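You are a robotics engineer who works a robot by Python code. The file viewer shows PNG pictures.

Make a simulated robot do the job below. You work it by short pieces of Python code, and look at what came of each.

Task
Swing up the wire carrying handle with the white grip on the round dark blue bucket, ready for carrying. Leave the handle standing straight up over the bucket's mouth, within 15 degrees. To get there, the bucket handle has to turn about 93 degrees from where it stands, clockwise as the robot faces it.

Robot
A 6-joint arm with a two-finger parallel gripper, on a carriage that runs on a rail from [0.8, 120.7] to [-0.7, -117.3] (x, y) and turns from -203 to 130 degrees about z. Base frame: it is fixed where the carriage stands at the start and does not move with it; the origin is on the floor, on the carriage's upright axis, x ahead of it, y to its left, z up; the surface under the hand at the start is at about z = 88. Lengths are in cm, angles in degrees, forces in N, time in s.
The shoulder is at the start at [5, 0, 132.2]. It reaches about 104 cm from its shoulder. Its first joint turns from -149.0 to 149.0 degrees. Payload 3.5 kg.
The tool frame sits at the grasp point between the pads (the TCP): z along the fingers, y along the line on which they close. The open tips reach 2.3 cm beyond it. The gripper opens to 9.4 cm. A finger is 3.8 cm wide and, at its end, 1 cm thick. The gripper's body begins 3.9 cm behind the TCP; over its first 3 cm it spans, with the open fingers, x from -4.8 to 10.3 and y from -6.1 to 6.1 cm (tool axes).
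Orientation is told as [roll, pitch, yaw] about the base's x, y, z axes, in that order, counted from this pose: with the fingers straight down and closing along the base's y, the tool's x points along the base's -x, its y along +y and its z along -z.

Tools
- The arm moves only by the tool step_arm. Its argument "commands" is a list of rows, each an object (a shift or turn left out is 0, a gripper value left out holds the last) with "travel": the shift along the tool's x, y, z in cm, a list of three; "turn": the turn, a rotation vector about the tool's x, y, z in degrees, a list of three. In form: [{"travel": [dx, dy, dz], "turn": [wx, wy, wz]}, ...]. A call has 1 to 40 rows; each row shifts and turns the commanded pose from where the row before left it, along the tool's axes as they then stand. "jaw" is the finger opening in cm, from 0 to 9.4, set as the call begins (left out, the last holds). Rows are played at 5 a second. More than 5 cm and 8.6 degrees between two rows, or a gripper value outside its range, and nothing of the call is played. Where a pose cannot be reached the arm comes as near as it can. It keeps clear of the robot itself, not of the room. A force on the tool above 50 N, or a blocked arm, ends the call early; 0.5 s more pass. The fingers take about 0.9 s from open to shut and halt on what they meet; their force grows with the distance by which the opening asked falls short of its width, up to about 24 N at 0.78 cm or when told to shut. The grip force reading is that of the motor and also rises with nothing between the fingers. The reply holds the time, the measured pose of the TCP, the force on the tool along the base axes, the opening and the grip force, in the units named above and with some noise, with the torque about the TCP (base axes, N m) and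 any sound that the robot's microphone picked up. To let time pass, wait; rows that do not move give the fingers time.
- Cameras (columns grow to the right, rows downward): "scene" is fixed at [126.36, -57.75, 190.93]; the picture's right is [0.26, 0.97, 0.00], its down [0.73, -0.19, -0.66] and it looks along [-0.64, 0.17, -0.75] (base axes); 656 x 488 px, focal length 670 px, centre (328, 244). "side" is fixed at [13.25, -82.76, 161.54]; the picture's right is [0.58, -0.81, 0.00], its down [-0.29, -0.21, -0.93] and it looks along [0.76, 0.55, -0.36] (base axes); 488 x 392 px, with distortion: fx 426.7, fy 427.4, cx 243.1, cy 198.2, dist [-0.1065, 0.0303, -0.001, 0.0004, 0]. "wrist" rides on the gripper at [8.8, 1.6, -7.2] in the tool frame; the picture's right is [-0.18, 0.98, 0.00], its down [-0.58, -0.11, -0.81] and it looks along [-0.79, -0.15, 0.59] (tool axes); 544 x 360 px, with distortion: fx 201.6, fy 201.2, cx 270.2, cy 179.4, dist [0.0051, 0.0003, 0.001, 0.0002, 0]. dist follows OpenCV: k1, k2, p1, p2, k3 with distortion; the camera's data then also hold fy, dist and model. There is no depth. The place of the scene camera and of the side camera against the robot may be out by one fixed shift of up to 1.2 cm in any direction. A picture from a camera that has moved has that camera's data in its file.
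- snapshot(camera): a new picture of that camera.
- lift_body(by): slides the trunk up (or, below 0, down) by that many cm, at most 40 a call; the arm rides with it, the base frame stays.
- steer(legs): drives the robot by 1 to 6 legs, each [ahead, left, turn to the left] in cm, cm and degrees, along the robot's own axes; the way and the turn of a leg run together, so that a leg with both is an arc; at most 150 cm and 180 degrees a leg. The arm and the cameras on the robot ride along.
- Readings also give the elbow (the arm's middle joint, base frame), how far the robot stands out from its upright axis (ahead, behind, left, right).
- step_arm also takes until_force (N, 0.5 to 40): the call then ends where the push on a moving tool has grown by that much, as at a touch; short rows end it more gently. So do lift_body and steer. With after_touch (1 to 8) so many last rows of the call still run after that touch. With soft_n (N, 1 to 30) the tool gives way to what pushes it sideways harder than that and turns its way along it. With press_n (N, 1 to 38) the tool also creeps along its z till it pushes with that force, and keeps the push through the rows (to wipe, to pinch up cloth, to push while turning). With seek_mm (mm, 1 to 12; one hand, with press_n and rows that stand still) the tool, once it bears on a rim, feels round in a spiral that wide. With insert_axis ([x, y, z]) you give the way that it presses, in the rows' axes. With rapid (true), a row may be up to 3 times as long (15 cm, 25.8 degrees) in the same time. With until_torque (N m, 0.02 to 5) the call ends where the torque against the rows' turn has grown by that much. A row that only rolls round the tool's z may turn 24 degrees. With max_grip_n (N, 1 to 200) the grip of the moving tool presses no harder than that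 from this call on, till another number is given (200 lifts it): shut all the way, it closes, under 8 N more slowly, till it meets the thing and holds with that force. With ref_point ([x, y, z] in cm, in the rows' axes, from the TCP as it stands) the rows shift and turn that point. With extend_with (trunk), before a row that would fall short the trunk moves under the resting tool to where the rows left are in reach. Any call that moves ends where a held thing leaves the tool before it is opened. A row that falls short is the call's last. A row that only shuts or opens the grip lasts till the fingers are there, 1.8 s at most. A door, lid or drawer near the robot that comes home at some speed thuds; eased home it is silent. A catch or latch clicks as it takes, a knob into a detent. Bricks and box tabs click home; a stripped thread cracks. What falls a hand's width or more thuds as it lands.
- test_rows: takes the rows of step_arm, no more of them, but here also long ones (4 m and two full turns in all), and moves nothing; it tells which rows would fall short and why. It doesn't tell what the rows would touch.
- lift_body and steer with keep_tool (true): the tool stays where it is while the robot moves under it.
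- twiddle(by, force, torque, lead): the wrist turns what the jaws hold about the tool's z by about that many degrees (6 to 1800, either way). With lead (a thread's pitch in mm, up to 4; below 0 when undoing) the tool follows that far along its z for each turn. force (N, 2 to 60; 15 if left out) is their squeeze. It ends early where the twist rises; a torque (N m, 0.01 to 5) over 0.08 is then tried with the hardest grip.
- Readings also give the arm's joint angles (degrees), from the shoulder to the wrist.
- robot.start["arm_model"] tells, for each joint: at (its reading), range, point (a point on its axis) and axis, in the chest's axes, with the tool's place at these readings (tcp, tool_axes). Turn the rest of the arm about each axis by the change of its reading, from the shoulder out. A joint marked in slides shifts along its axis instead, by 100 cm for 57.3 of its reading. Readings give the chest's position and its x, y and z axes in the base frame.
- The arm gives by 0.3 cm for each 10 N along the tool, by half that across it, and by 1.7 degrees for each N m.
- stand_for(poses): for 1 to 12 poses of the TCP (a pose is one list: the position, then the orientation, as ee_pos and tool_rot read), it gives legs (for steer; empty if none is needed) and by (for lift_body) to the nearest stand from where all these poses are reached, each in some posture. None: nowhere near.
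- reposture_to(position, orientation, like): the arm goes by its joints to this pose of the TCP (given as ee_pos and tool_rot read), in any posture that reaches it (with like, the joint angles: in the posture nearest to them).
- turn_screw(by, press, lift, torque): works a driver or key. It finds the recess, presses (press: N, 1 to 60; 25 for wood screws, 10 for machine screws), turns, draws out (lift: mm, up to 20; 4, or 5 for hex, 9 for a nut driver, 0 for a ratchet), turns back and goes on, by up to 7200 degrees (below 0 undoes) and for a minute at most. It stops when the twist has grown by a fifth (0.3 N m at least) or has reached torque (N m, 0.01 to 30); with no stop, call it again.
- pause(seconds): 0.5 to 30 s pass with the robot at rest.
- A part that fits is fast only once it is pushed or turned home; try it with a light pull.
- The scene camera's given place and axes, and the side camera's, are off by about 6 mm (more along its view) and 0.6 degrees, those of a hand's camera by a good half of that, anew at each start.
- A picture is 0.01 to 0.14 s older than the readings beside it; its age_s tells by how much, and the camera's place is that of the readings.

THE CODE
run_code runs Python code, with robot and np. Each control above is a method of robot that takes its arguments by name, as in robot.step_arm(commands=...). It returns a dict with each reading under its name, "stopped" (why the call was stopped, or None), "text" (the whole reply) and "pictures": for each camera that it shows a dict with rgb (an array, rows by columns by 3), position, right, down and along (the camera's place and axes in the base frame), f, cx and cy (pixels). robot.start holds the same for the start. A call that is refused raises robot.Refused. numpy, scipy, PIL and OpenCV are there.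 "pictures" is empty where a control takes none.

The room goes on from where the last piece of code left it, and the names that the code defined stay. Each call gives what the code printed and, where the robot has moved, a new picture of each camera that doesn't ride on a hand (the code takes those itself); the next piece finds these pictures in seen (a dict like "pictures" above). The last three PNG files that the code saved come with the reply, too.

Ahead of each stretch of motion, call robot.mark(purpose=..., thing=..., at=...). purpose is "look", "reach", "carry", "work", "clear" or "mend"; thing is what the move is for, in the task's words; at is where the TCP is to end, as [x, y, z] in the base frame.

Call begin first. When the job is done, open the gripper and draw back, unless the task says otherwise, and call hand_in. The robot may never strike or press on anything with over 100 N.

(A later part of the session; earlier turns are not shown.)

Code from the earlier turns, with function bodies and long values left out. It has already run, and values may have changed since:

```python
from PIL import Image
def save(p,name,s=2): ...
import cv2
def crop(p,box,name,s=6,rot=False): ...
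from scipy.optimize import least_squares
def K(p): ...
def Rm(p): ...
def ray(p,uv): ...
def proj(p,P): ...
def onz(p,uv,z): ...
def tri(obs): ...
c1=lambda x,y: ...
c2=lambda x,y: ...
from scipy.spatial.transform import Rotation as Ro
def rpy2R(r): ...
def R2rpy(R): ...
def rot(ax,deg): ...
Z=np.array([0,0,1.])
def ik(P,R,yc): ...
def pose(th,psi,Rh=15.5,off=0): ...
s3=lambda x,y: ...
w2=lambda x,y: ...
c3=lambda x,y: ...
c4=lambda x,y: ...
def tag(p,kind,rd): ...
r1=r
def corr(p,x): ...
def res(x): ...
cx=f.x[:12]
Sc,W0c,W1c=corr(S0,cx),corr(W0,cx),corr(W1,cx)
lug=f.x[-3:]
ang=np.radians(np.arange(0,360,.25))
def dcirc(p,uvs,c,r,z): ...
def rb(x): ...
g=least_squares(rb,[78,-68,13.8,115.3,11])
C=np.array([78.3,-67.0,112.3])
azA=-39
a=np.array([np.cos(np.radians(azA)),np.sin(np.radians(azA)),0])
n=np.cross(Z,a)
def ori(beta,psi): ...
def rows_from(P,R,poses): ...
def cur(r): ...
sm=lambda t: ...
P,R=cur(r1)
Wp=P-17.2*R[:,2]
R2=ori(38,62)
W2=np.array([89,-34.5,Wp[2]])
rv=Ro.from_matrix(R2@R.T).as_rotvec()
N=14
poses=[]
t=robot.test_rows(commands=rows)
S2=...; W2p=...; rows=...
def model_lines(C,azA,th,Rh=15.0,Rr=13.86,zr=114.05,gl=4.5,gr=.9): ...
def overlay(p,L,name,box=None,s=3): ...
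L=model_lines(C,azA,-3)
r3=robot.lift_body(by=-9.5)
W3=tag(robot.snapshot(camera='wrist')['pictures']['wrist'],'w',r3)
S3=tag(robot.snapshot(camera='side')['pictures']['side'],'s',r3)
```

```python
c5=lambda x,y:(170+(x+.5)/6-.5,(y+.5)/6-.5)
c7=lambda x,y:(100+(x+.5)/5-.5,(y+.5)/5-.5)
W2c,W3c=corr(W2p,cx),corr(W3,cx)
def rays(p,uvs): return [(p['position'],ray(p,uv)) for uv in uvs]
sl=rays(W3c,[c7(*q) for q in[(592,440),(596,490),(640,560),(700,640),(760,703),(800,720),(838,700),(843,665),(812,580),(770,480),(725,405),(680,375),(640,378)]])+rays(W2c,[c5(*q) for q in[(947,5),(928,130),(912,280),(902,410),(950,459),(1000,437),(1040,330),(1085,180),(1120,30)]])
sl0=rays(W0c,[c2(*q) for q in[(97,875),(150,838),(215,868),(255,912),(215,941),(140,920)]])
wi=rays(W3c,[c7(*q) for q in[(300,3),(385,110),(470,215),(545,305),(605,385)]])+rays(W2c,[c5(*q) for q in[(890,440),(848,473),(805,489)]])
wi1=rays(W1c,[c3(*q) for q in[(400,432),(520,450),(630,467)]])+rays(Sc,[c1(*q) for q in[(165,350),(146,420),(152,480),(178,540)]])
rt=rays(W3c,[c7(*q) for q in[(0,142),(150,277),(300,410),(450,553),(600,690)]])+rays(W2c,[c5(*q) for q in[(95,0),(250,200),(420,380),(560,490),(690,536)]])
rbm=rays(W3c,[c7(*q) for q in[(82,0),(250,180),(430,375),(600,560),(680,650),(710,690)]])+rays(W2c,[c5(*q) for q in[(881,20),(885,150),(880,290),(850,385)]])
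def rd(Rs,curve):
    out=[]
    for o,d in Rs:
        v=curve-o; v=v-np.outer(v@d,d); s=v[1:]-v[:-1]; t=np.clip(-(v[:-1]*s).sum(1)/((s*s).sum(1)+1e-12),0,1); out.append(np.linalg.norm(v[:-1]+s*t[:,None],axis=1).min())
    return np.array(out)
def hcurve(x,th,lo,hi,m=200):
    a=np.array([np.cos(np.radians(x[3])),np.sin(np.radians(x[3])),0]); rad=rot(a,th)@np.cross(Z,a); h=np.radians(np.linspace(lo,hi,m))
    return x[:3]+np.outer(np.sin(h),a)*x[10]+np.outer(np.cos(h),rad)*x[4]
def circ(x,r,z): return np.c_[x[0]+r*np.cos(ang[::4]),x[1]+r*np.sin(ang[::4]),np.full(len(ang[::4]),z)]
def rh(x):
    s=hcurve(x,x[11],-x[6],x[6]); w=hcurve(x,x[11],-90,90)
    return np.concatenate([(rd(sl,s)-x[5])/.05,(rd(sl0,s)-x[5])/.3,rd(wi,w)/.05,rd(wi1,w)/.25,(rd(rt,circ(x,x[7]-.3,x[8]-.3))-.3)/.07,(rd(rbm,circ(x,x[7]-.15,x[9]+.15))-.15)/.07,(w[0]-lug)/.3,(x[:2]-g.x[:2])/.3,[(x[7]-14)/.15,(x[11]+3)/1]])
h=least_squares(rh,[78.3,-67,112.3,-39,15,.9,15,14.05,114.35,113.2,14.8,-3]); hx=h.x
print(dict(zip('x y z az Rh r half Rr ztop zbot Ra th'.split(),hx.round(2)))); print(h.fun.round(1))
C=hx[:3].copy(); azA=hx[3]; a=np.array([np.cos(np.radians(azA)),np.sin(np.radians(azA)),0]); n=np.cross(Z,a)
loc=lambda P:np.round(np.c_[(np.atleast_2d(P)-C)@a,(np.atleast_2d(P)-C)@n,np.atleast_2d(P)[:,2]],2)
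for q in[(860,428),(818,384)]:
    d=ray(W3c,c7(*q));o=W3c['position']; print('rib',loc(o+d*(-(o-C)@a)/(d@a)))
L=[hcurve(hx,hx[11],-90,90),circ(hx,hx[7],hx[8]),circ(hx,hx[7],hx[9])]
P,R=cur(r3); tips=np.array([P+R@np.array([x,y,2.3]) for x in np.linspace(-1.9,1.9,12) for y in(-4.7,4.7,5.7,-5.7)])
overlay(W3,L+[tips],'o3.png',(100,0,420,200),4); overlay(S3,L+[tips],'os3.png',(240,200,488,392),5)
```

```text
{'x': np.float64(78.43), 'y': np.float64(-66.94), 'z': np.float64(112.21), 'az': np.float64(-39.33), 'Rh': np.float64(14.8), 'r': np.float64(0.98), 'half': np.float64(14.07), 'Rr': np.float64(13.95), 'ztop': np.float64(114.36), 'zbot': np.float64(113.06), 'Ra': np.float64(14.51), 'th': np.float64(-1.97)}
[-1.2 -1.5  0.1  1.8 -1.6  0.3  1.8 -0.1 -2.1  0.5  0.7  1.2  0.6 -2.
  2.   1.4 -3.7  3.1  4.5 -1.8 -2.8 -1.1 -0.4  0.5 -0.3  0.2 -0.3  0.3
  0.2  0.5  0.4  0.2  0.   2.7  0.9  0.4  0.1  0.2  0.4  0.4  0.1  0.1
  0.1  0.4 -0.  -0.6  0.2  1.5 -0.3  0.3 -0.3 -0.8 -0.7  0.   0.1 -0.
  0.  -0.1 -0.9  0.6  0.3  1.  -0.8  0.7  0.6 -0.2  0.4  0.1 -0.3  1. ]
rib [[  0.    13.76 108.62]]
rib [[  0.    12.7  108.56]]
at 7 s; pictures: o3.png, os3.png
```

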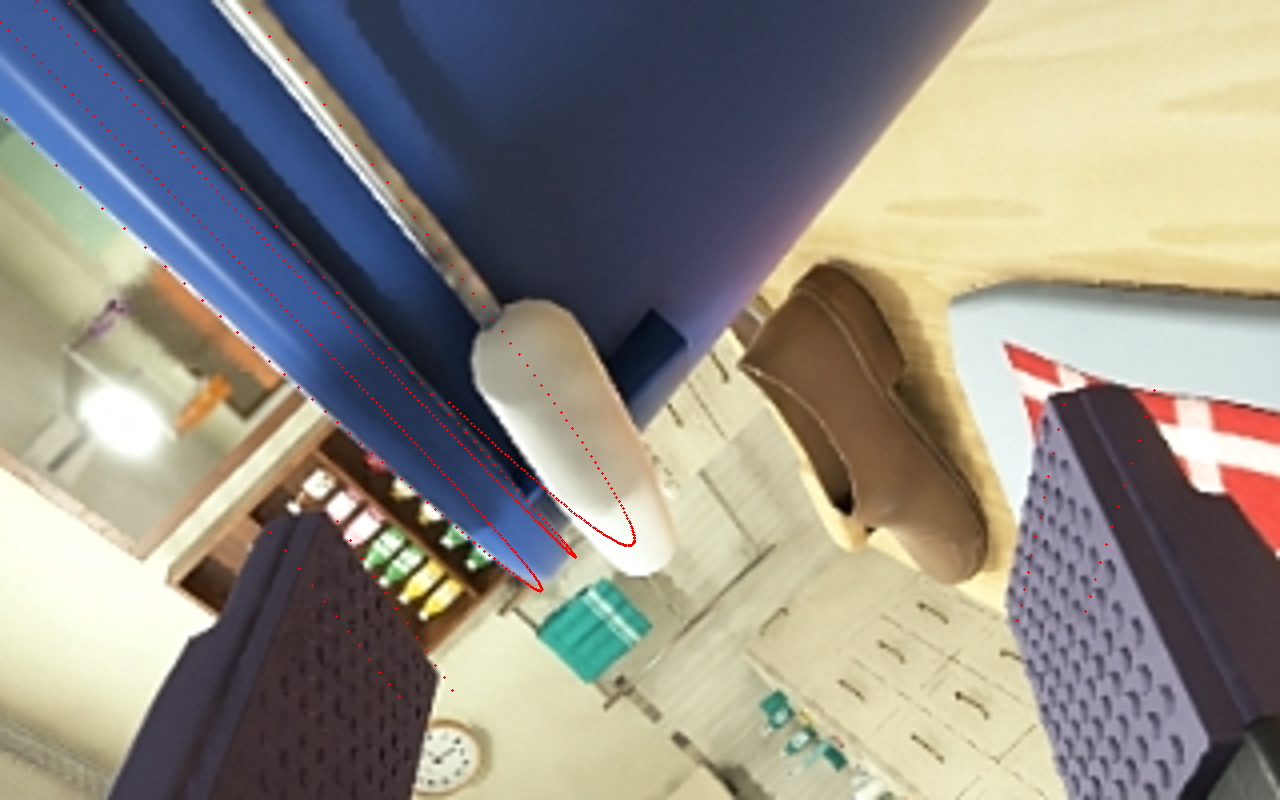

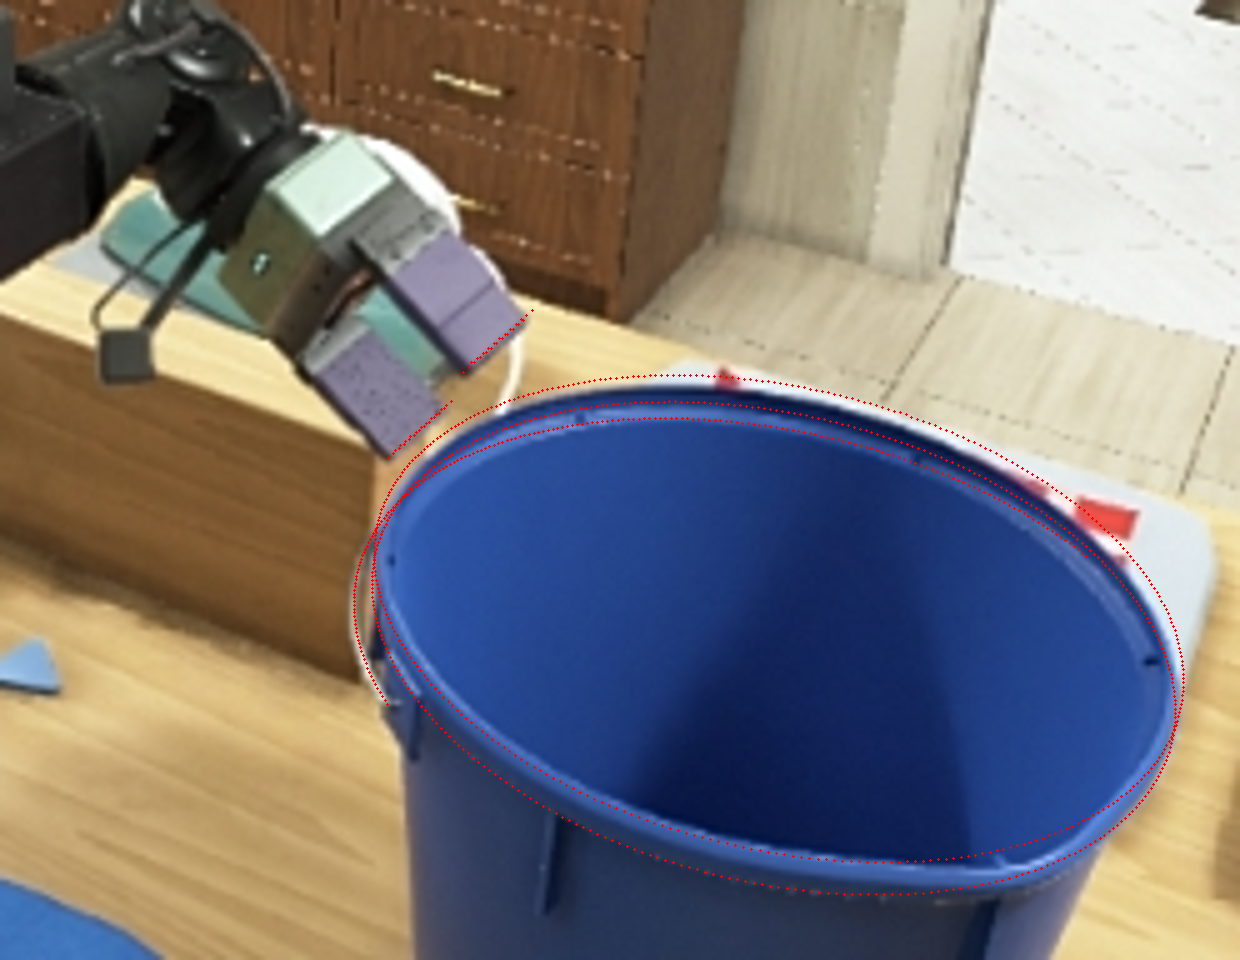

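```python
def scurve(y,th=None,m=40):
    s=np.linspace(-y[2],y[2],m); rad=rot(a,y[1] if th is None else th)@n
    return C+np.outer(s+y[5],a)+np.outer(y[0]-y[3]*s*s/2+y[6]*s,rad)
k=least_squares(lambda y:np.r_[(rd(sl,scurve(y))-y[4])/.05,(rd(sl0,scurve(y))-y[4])/.3,y[5]/.3,y[6]/.02],[15,-2.5,3.8,.03,.95,0,0]); sy=k.x
print('R,th,half,curv,r,off,skew',sy.round(3),k.fun.round(1))
d=Rm(corr(W3,cx)); pc=corr(W3,cx)
for q in[(400,445),(550,433),(700,420)]:
    dd=W3['R'].T@ray(pc,w2(*q)); oo=W3['R'].T@(pc['position']-W3['P']); print('palm edge',(oo+dd*(-3.9-oo[2])/dd[2]).round(2))
def box(x,y,z,st=.35):
    gs=[np.linspace(u,v,max(2,int((v-u)/st)+2)) for u,v in(x,y,z)]; G=np.array(np.meshgrid(*gs)).reshape(3,-1).T
    return G[np.any([np.isclose(G[:,i],b[j]) for i,b in enumerate((x,y,z)) for j in(0,1)],axis=0)]
parts={'low':np.r_[box((-1.9,1.9),(4.7,5.7),(0,2.3),.15),box((-1.9,1.9),(4.7,6.1),(-3.9,0),.15)],'up':box((-1.9,1.9),(-6.1,-4.7),(-3.9,2.3)),'body':box((-3.2,3.2),(-5,5),(-10,-3.9),.25),'cam':box((8.2,11.3),(.3,3.3),(-9.4,-6.2))}
from scipy.spatial import cKDTree
from scipy.optimize import brentq
def dbucket(Q):
    r=np.hypot(Q[:,0]-C[0],Q[:,1]-C[1]); return np.hypot(np.maximum(r-hx[7],0),np.maximum(Q[:,2]-hx[8],0)).min()
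def clear(P,R,th):
    ts,tw=cKDTree(scurve(sy,th)),cKDTree(np.r_[hcurve(hx,th,-90,-17),hcurve(hx,th,17,90)]); o={}
    for k_,Q in parts.items():
        Q=P+Q@R.T; o[k_]='%.1f/%.1f/%.1f'%(dbucket(Q),ts.query(Q)[0].min()-sy[4],tw.query(Q)[0].min()-.2)
    Wp=P-17.2*R[:,2]; T=np.linspace([4.8,-33.4,Wp[2]],Wp,100); o['arm']='%.1f/%.1f'%(dbucket(T)-4.8,tw.query(T)[0].min()-5)
    return o
def place(X,gt,psi,H):
    f=lambda b:(X-ori(b,psi)@(np.array(gt)+[0,0,17.2]))[2]-H
    b=brentq(f,-60,60); R=ori(b,psi); return X-R@np.array(gt),R,b
P,R=cur(r3); H0=(P-17.2*R[:,2])[2]; tip=np.array([0,4.7,2.3]); t0=loc(P+R@tip)[0]; print(H0,t0)
t1=np.array([-2.4,14.35,109.6]); ins=[]
for i in range(1,9):
    s=sm(i/8); t=t0+(t1-t0)*s; X=np.array([*(C+t[0]*a+t[1]*n)[:2],t[2]]); Pi,Ri,b=place(X,tip,62+4*s,H0); ins.append((Pi,Ri)); print(round(b,1),Pi.round(1),clear(Pi,Ri,sy[1]))
print(ik(Pi,Ri,-33.4)); print(robot.test_rows(commands=rows_from(P,R,ins))['text'])
```

```text
R,th,half,curv,r,off,skew [ 1.4628e+01 -1.9310e+00  3.6920e+00  7.0000e-03  9.5200e-01 -1.8300e-01
 -7.0000e-03] [-0.6 -0.5  0.7  1.8 -0.8 -1.9 -1.1 -1.6  0.1  0.9 -0.3  0.5  0.3 -0.3
  0.7 -0.1 -1.3  1.5  1.5  0.2  0.7 -0.5  0.1  0.5  0.1 -0.3 -0.5  0.2
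 -0.6 -0.3]
palm edge [ 3.17 -1.79 -3.9 ]
palm edge [ 3.14  0.44 -3.9 ]
palm edge [ 3.15  2.43 -3.9 ]
122.63638582706885 [ -3.33  21.32 108.35]
37.5 [ 87.6 -48.9 113.4] {'low': '7.0/6.0/7.1', 'up': '1.8/2.8/3.4', 'body': '7.7/7.7/8.3', 'cam': '11.8/11.8/11.1', 'arm': '15.6/15.9'}
36.6 [ 87.2 -49.5 113.5] {'low': '6.2/5.3/6.4', 'up': '1.5/3.1/3.6', 'body': '7.3/7.3/7.9', 'cam': '11.2/11.4/10.6', 'arm': '15.2/15.5'}
35.3 [ 86.7 -50.4 113.8] {'low': '5.1/4.3/5.3', 'up': '1.6/3.6/4.1', 'body': '6.7/6.6/7.3', 'cam': '10.4/10.9/9.8', 'arm': '14.6/15.0'}
33.8 [ 86.2 -51.4 114. ] {'low': '3.8/3.2/4.2', 'up': '2.0/4.4/4.8', 'body': '6.0/5.9/6.5', 'cam': '9.4/10.4/9.0', 'arm': '13.8/14.3'}
32.5 [ 85.6 -52.4 114.3] {'low': '2.5/2.2/3.2', 'up': '2.3/5.3/5.6', 'body': '5.3/5.0/5.7', 'cam': '8.5/9.9/8.2', 'arm': '13.1/13.6'}
31.3 [ 85.1 -53.3 114.5] {'low': '1.4/1.5/2.5', 'up': '2.7/6.0/6.3', 'body': '4.6/4.3/5.0', 'cam': '7.7/9.4/7.6', 'arm': '12.4/13.0'}
30.5 [ 84.7 -53.9 114.7] {'low': '0.6/0.9/1.9', 'up': '2.9/6.5/6.8', 'body': '4.1/3.7/4.4', 'cam': '7.2/9.1/7.1', 'arm': '12.0/12.6'}
30.3 [ 84.6 -54.2 114.7] {'low': '0.3/0.7/1.7', 'up': '3.0/6.7/7.0', 'body': '3.9/3.5/4.2', 'cam': '7.0/9.0/7.0', 'arm': '11.8/12.4'}
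(4, np.float64(83.0), array([ 87.8, -39.2, 122.6]), [array([-62., -97.,  17.]), array([ 118.,   97., -163.])])
every row is in reach
at 7 s; pictures: scene, side
```

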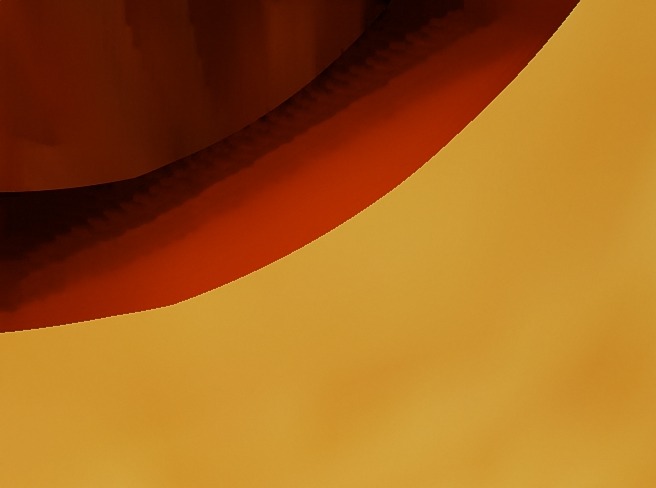

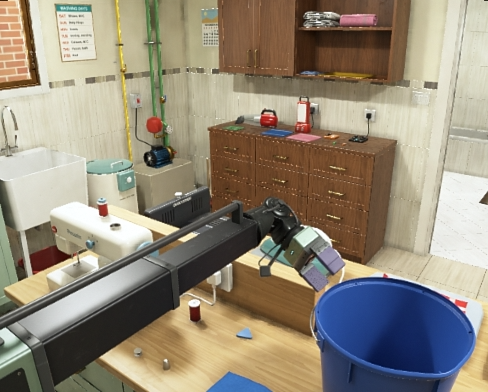

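```python
t1=np.array([-2.5,14.45,109.75]); ins=[]
for i in range(1,9):
    s=sm(i/8); t=t0+(t1-t0)*s; X=np.array([*(C+t[0]*a+t[1]*n)[:2],t[2]]); Pi,Ri,b=place(X,tip,62+4*s,H0); ins.append((Pi,Ri))
print(Pi,R2rpy(Ri),clear(Pi,Ri,sy[1]))
robot.mark(purpose='reach',thing='white grip of the bucket handle',at=Pi.round(1).tolist())
r4=robot.step_arm(commands=rows_from(P,R,ins)); print(r4['text'])
def look(r,th,tagn):
    W=tag(robot.snapshot(camera='wrist')['pictures']['wrist'],'w',r); S=tag(robot.snapshot(camera='side')['pictures']['side'],'s',r)
    P,R=cur(r); tips=np.array([P+R@np.array([x,y,2.3]) for x in np.linspace(-1.9,1.9,12) for y in(-4.7,4.7)])
    L=[hcurve(hx,th,-90,-17,40),hcurve(hx,th,17,90,40),scurve(sy,th),circ(hx,hx[7],hx[8])[::2],circ(hx,hx[7],hx[9])[::2],tips]
    overlay(W,L,'ow%s.png'%tagn,None,2); overlay(S,L,'os%s.png'%tagn,(240,170,488,392),5); print(clear(P,R,th),loc(P+R@tip)); return W,S
W4,S4=look(r4,sy[1],4); crop(W4,(240,50,440,220),'c8.png',5)
```

```text
[ 84.62005716 -53.96904548 114.87445138] [-62.56968535 -11.59080363 -18.16652148] {'low': '0.5/0.7/1.7', 'up': '3.2/6.8/7.1', 'body': '4.2/3.7/4.4', 'cam': '7.2/9.2/7.2', 'arm': '12.0/12.6'}
t: 8.6
ee_pos: [84.7, -53.95, 114.98]
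tool_rot: [-62.0, -11.6, -18.6]
force: [0.0, 0.0, 0.2]
wrist_torque: [-0.04, -0.05, -0.01]
gripper_width: 9.4
gripper_force: 0.0
joint angles: [3.8, 0.0, 12.4, 12.4, -62.5, -97.6, 17.0]
elbow: [78.2, -38.4, 122.9]
joints allow a turn about the tool's z of: [150.0, -190.0]
trunk travel left (down, up): [-75.2, 21.8]
robot x, y, heading: [0.12, -33.52, -0.1]
stands out: [92.6, 28.7, 175.2, 104.9]
chest position: [-0.23, -33.39, 122.69]
chest axes: [[1.0, -0.0016, 0.0], [0.0016, 1.0, 0.0001], [0.0, -0.0001, 1.0]]
{'low': '0.6/0.6/1.6', 'up': '3.2/6.9/7.1', 'body': '4.3/3.8/4.6', 'cam': '7.3/9.2/7.3', 'arm': '12.1/12.7'} [[ -2.46  14.56 109.86]]
at 9 s; pictures: scene, side, ow4.png, os4.png, c8.png
```

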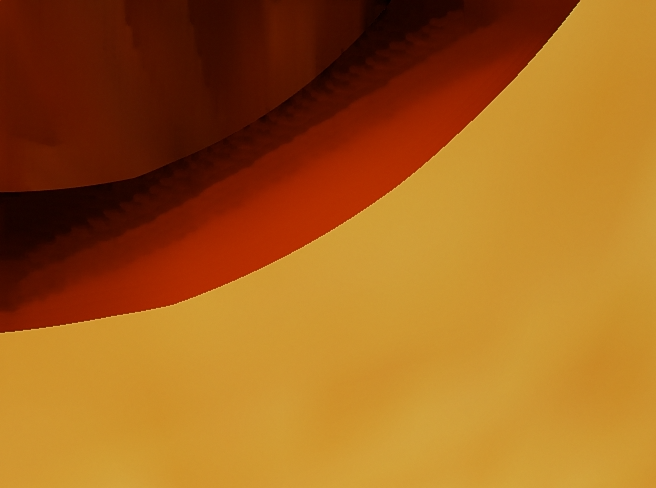

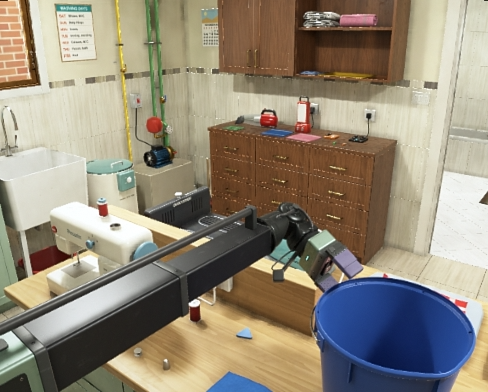

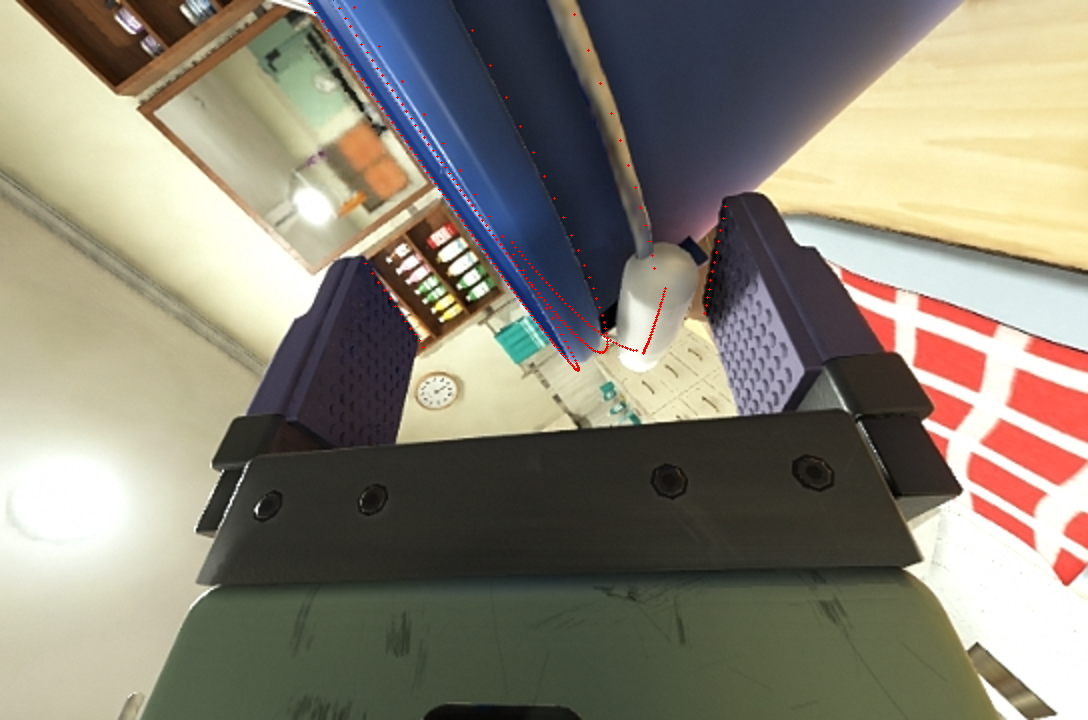

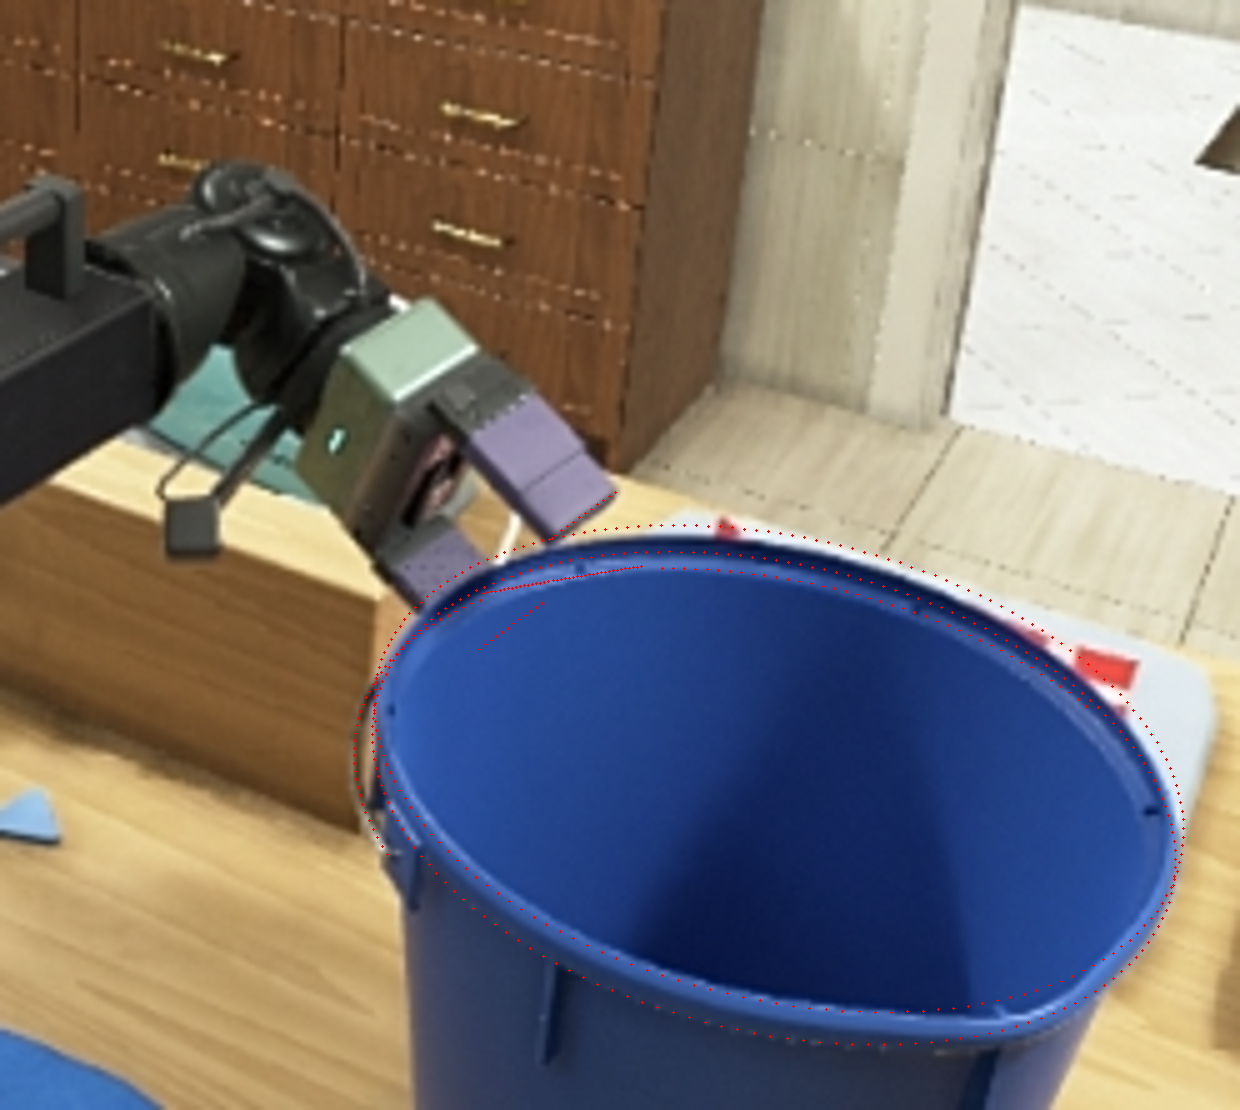

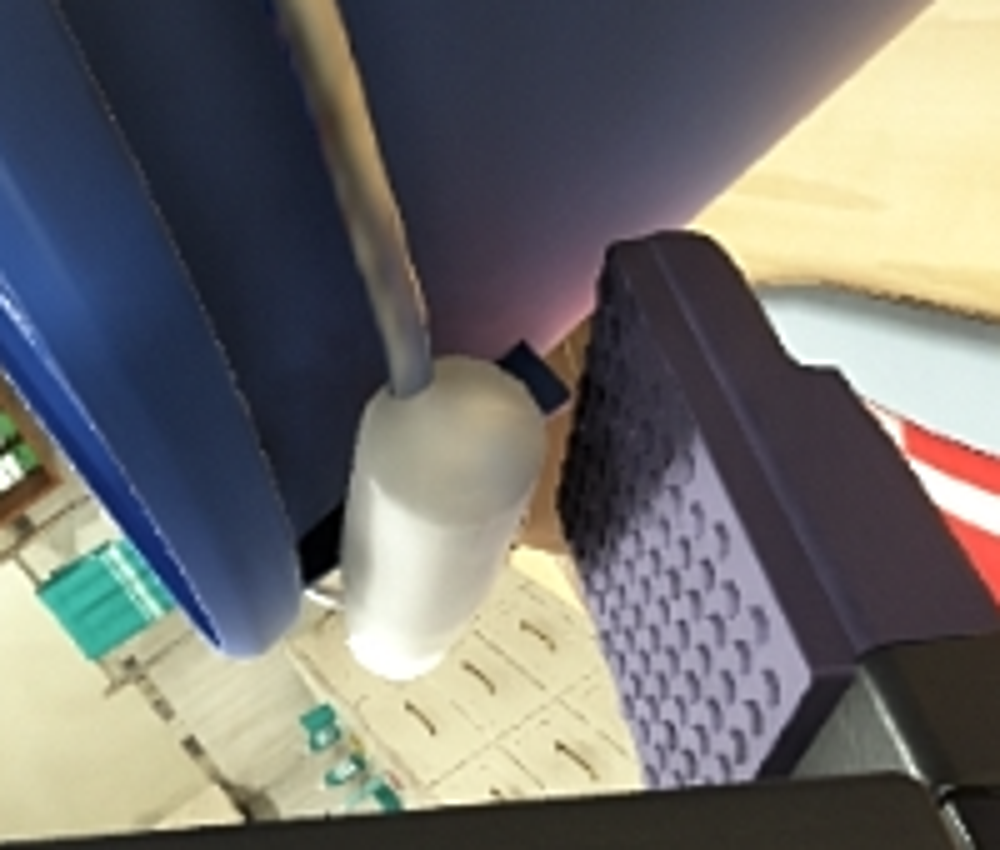

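```python
robot.mark(purpose='work',thing='bucket handle',at=[84.7,-54.0,119.5])
r5=robot.lift_body(by=4.5,until_force=6); print(r5['text'])
W5,S5=look(r5,12.5,5)
```

```text
t: 12.0
ee_pos: [84.64, -53.95, 119.27]
tool_rot: [-62.5, -11.6, -18.5]
force: [-0.2, 0.5, -0.9]
wrist_torque: [-0.01, -0.04, 0.01]
gripper_width: 9.4
gripper_force: 0.0
joint angles: [3.8, 0.0, 12.4, 12.4, -62.7, -97.6, 17.0]
elbow: [77.87, -38.38, 127.44]
trunk travel left (down, up): [-79.7, 17.3]
robot x, y, heading: [0.12, -33.52, -0.1]
stands out: [92.6, 28.7, 175.2, 104.9]
chest position: [-0.24, -33.35, 127.16]
chest axes: [[1.0, -0.0016, -0.0001], [0.0016, 1.0, 0.0], [0.0001, 0.0, 1.0]]
{'low': '0.5/0.2/1.1', 'up': '7.6/7.3/7.8', 'body': '6.2/4.3/5.2', 'cam': '8.8/9.4/8.0', 'arm': '14.5/13.6'} [[ -2.5   14.48 114.15]]
at 12 s; pictures: scene, side, ow5.png, os5.png
```

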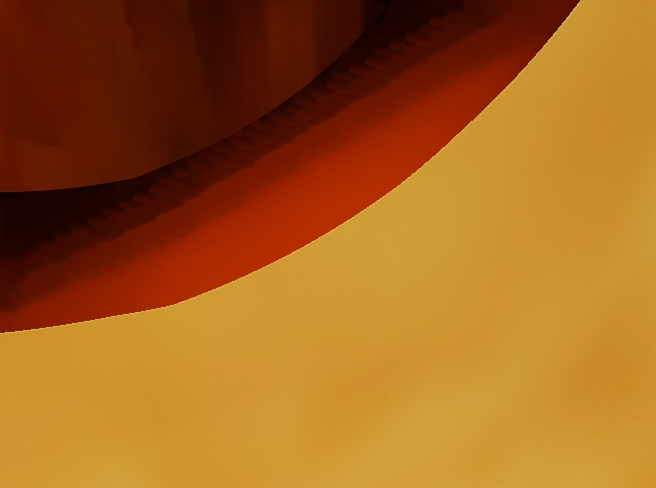

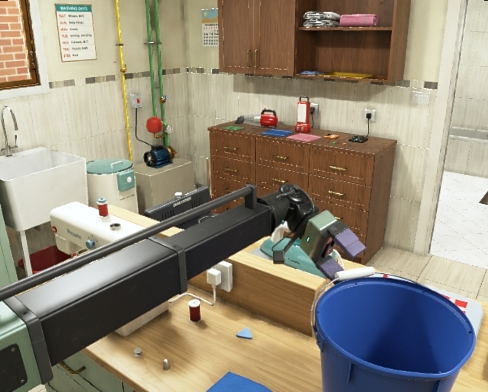

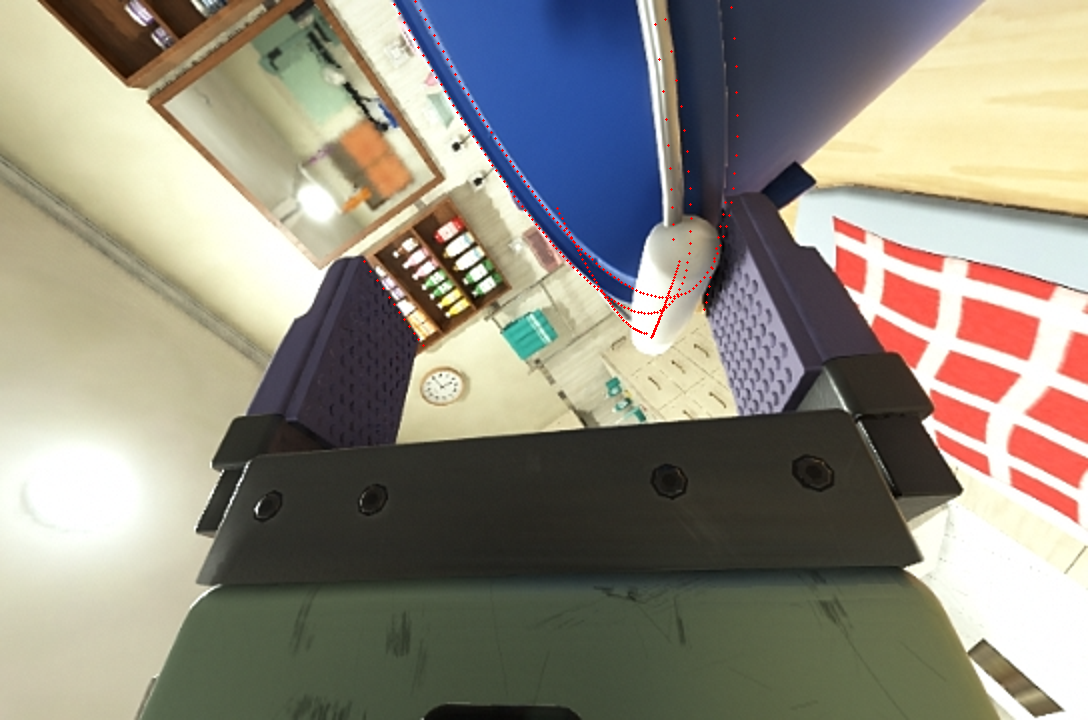

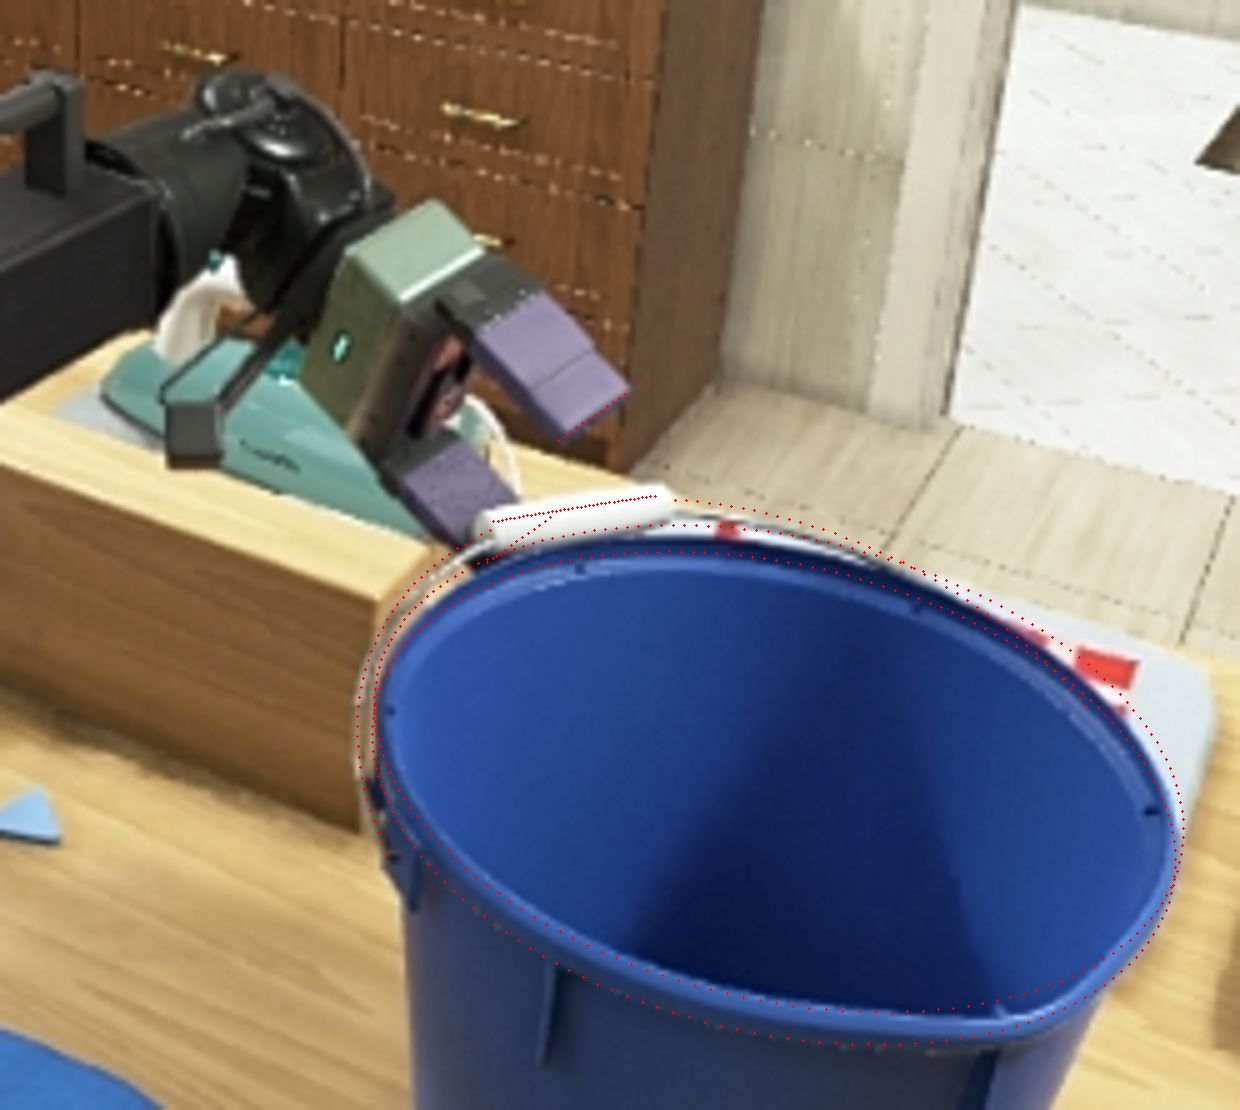

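```python
P,R=cur(r5); H=H0+4.5; a0=-3.0; th0=11.8
G=lambda th:C+sy[0]*(rot(a,th)@n)+a0*a
g0=R.T@(G(th0)-P); print(g0,(P-17.2*R[:,2])[2],H); H=(P-17.2*R[:,2])[2]
ps1=72; g1=np.array([3.15+.95*np.cos(np.radians(ps1)),3.75,-3.9+.95*np.sin(np.radians(ps1))])
def swing(th):
    s=sm(np.clip((th-15)/(54-15),0,1)); g_=g0+(g1-g0)*s; g_[1]-=1.3*np.clip((th-58)/32,0,1)**1.3
    return place(G(th),g_,66+(ps1-66)*np.clip((th-th0)/(65-th0),0,1),H)
for th in [11.8,15,18,21,25,30,35,40,45,50,55,60,70,80,90]:
    Pi,Ri,b=swing(th); print(th,round(b,1),Pi.round(1),clear(Pi,Ri,th),ik(Pi,Ri,-33.4)[1],ik(Pi,Ri,-33.4)[3][0])
print(robot.test_rows(commands=rows_from(P,R,[swing(t)[:2] for t in np.linspace(th0,90,30)[1:]]))['text'])
```

```text
[0.30474451 3.70055888 1.74509315] 127.04986122466397 127.13638582706885
11.8 29.7 [ 84.6 -54.  119.3] {'low': '0.5/0.0/0.9', 'up': '7.6/7.4/8.0', 'body': '6.2/4.4/5.2', 'cam': '8.8/9.5/8.0', 'arm': '14.5/13.7'} 83.1 [-63. -97.  17.]
15 26.3 [ 84.7 -53.9 120.1] {'low': '0.3/0.0/0.9', 'up': '8.7/7.4/8.1', 'body': '6.4/4.4/5.3', 'cam': '9.1/9.5/8.1', 'arm': '14.8/13.6'} 83.5 [-66. -99.  15.]
18 23.3 [ 84.7 -54.  120.8] {'low': '0.3/0.0/0.8', 'up': '9.6/7.4/8.1', 'body': '6.4/4.3/5.2', 'cam': '9.2/9.4/8.1', 'arm': '14.9/13.4'} 83.8 [ -68. -100.   14.]
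21 20.7 [ 84.8 -54.3 121.5] {'low': '0.8/0.0/0.8', 'up': '10.5/7.5/8.2', 'body': '6.2/4.1/5.0', 'cam': '9.1/9.1/7.9', 'arm': '14.8/13.2'} 84.1 [ -71. -101.   12.]
25 17.4 [ 84.8 -55.  122.3] {'low': '1.6/0.0/0.8', 'up': '11.6/7.5/8.3', 'body': '6.0/3.6/4.6', 'cam': '8.9/8.6/7.4', 'arm': '14.5/12.6'} 84.5 [ -74. -102.   10.]
30 13.6 [ 84.9 -56.2 123.3] {'low': '2.7/0.0/0.9', 'up': '12.8/7.5/8.4', 'body': '5.6/2.8/3.8', 'cam': '8.6/7.6/6.6', 'arm': '13.9/11.7'} 85.0 [ -77. -102.    8.]
35 10.0 [ 84.9 -57.5 124.3] {'low': '3.8/0.0/1.4', 'up': '14.1/7.5/8.5', 'body': '5.7/1.9/2.9', 'cam': '8.3/6.6/5.6', 'arm': '13.1/10.7'} 85.4 [ -81. -102.    6.]
40 6.4 [ 84.8 -59.  125.3] {'low': '4.8/-0.0/1.8', 'up': '15.3/7.5/8.7', 'body': '6.2/1.1/2.1', 'cam': '8.4/5.6/4.7', 'arm': '12.2/9.7'} 85.7 [ -84. -102.    4.]
45 2.9 [ 84.6 -60.4 126.2] {'low': '5.8/-0.0/1.7', 'up': '16.4/7.5/8.7', 'body': '7.0/0.5/1.6', 'cam': '8.8/4.7/3.9', 'arm': '11.4/8.8'} 85.9 [ -87. -102.    2.]
50 -0.5 [ 84.3 -61.6 127.2] {'low': '6.7/-0.0/1.4', 'up': '17.5/7.5/8.7', 'body': '7.8/0.1/1.5', 'cam': '9.5/4.1/3.3', 'arm': '10.8/8.2'} 85.9 [ -90. -102.   -0.]
55 -3.5 [ 83.8 -62.4 128. ] {'low': '7.3/-0.0/1.3', 'up': '18.1/7.5/8.8', 'body': '8.2/-0.0/1.5', 'cam': '10.1/4.0/3.2', 'arm': '10.3/7.9'} 85.7 [ -93. -102.   -2.]
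60 -6.0 [ 83.2 -63.1 128.8] {'low': '7.9/-0.0/1.4', 'up': '18.6/7.5/8.8', 'body': '8.5/-0.0/1.4', 'cam': '10.5/4.0/3.1', 'arm': '9.9/7.7'} 85.3 [ -96. -101.   -3.]
70 -8.9 [ 81.7 -64.8 129.6] {'low': '8.5/0.3/1.5', 'up': '19.2/7.1/8.5', 'body': '8.7/-0.0/1.4', 'cam': '11.0/4.0/2.8', 'arm': '9.0/7.3'} 84.3 [ -99. -100.   -4.]
80 -9.8 [ 80.2 -66.7 129.8] {'low': '8.7/0.8/1.8', 'up': '19.4/6.7/8.1', 'body': '8.8/-0.0/1.3', 'cam': '11.1/3.9/2.3', 'arm': '8.3/6.9'} 83.1 [-99. -99.  -5.]
90 -8.7 [ 78.5 -68.8 129.5] {'low': '8.5/1.3/2.2', 'up': '19.2/6.2/7.6', 'body': '8.6/-0.0/1.3', 'cam': '10.9/3.9/1.7', 'arm': '7.9/6.5'} 82.0 [-98. -97.  -4.]
every row is in reach
at 12 s; pictures: scene, side
```

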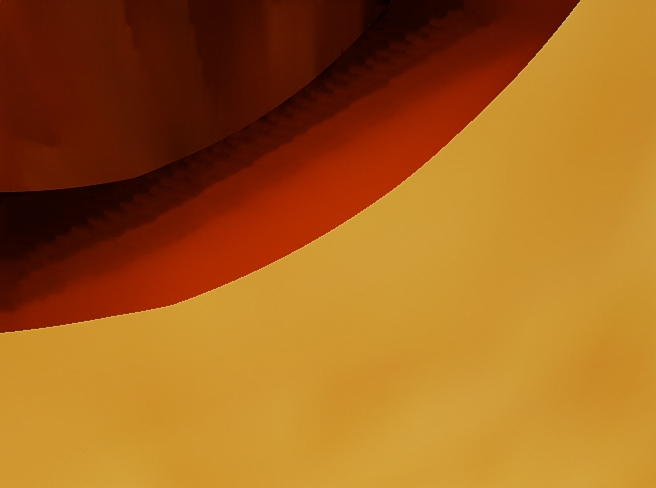

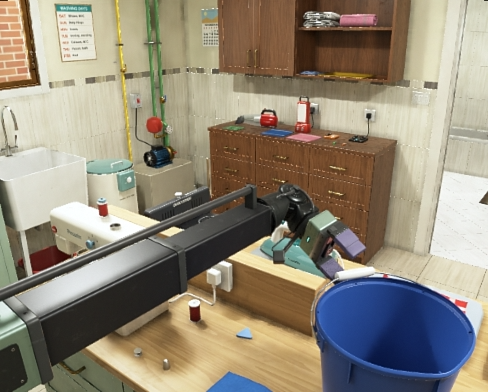

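```python
cp,sp=np.cos(np.radians(ps1)),np.sin(np.radians(ps1))
g1=np.array([3.15+.95*cp-1.1*sp,3.75,-3.9+.95*sp+1.1*cp])
def swing(th):
    s=sm(np.clip((th-17)/(54-17),0,1)); g_=g0+(g1-g0)*s; g_[1]-=1.3*np.clip((th-56)/34,0,1)**1.2
    return place(G(th),g_,66+(ps1-66)*np.clip((th-th0)/(65-th0),0,1),H)
for th in(15,18,21,40,55,90): print(th,clear(*swing(th)[:2],th))
u=np.arange(1,17)/16; ths=th0+(55-th0)*(.5*u+.5*sm(u)); ps=[swing(t)[:2] for t in ths]
robot.mark(purpose='work',thing='bucket handle',at=ps[-1][0].round(1).tolist())
r6=robot.step_arm(commands=rows_from(P,R,ps)); print(r6['text'])
W6,S6=look(r6,55,6)
```

```text
15 {'low': '0.3/0.0/0.9', 'up': '8.7/7.4/8.1', 'body': '6.4/4.4/5.3', 'cam': '9.1/9.5/8.1', 'arm': '14.8/13.6'}
18 {'low': '0.3/0.0/0.8', 'up': '9.6/7.4/8.1', 'body': '6.4/4.4/5.3', 'cam': '9.3/9.5/8.2', 'arm': '15.0/13.5'}
21 {'low': '0.8/0.0/0.8', 'up': '10.5/7.5/8.2', 'body': '6.4/4.2/5.2', 'cam': '9.3/9.3/8.1', 'arm': '15.0/13.3'}
40 {'low': '4.8/0.0/1.1', 'up': '15.3/7.5/8.6', 'body': '6.2/1.4/2.4', 'cam': '8.6/6.4/5.2', 'arm': '12.5/10.1'}
55 {'low': '7.3/-0.0/1.6', 'up': '18.1/7.5/8.8', 'body': '8.2/0.0/1.0', 'cam': '10.2/5.0/3.7', 'arm': '10.6/8.3'}
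90 {'low': '8.5/1.3/2.2', 'up': '19.2/6.2/7.6', 'body': '8.6/0.0/0.7', 'cam': '10.9/5.0/2.2', 'arm': '8.0/6.9'}
t: 15.7
ee_pos: [82.86, -61.64, 128.09]
tool_rot: [-93.5, 1.3, -20.0]
force: [-0.1, -0.4, -1.1]
wrist_torque: [-0.03, 0.03, 0.01]
gripper_width: 9.4
gripper_force: 0.1
joint angles: [8.1, 0.0, 12.8, 12.8, -93.6, -101.7, -2.0]
elbow: [78.79, -43.95, 127.1]
joints allow a turn about the tool's z of: [170.0, -170.0]
trunk travel left (down, up): [-79.7, 17.3]
robot x, y, heading: [0.12, -33.52, -0.1]
stands out: [93.7, 28.7, 175.2, 104.9]
chest position: [-0.17, -33.48, 127.1]
chest axes: [[1.0, -0.0016, -0.0001], [0.0016, 1.0, 0.0001], [0.0001, -0.0001, 1.0]]
{'low': '7.4/-0.1/1.5', 'up': '18.1/7.5/8.9', 'body': '8.2/0.0/0.9', 'cam': '10.2/5.1/3.7', 'arm': '10.6/8.4'} [[  0.82   4.43 123.54]]
at 16 s; pictures: scene, side, ow6.png, os6.png
```

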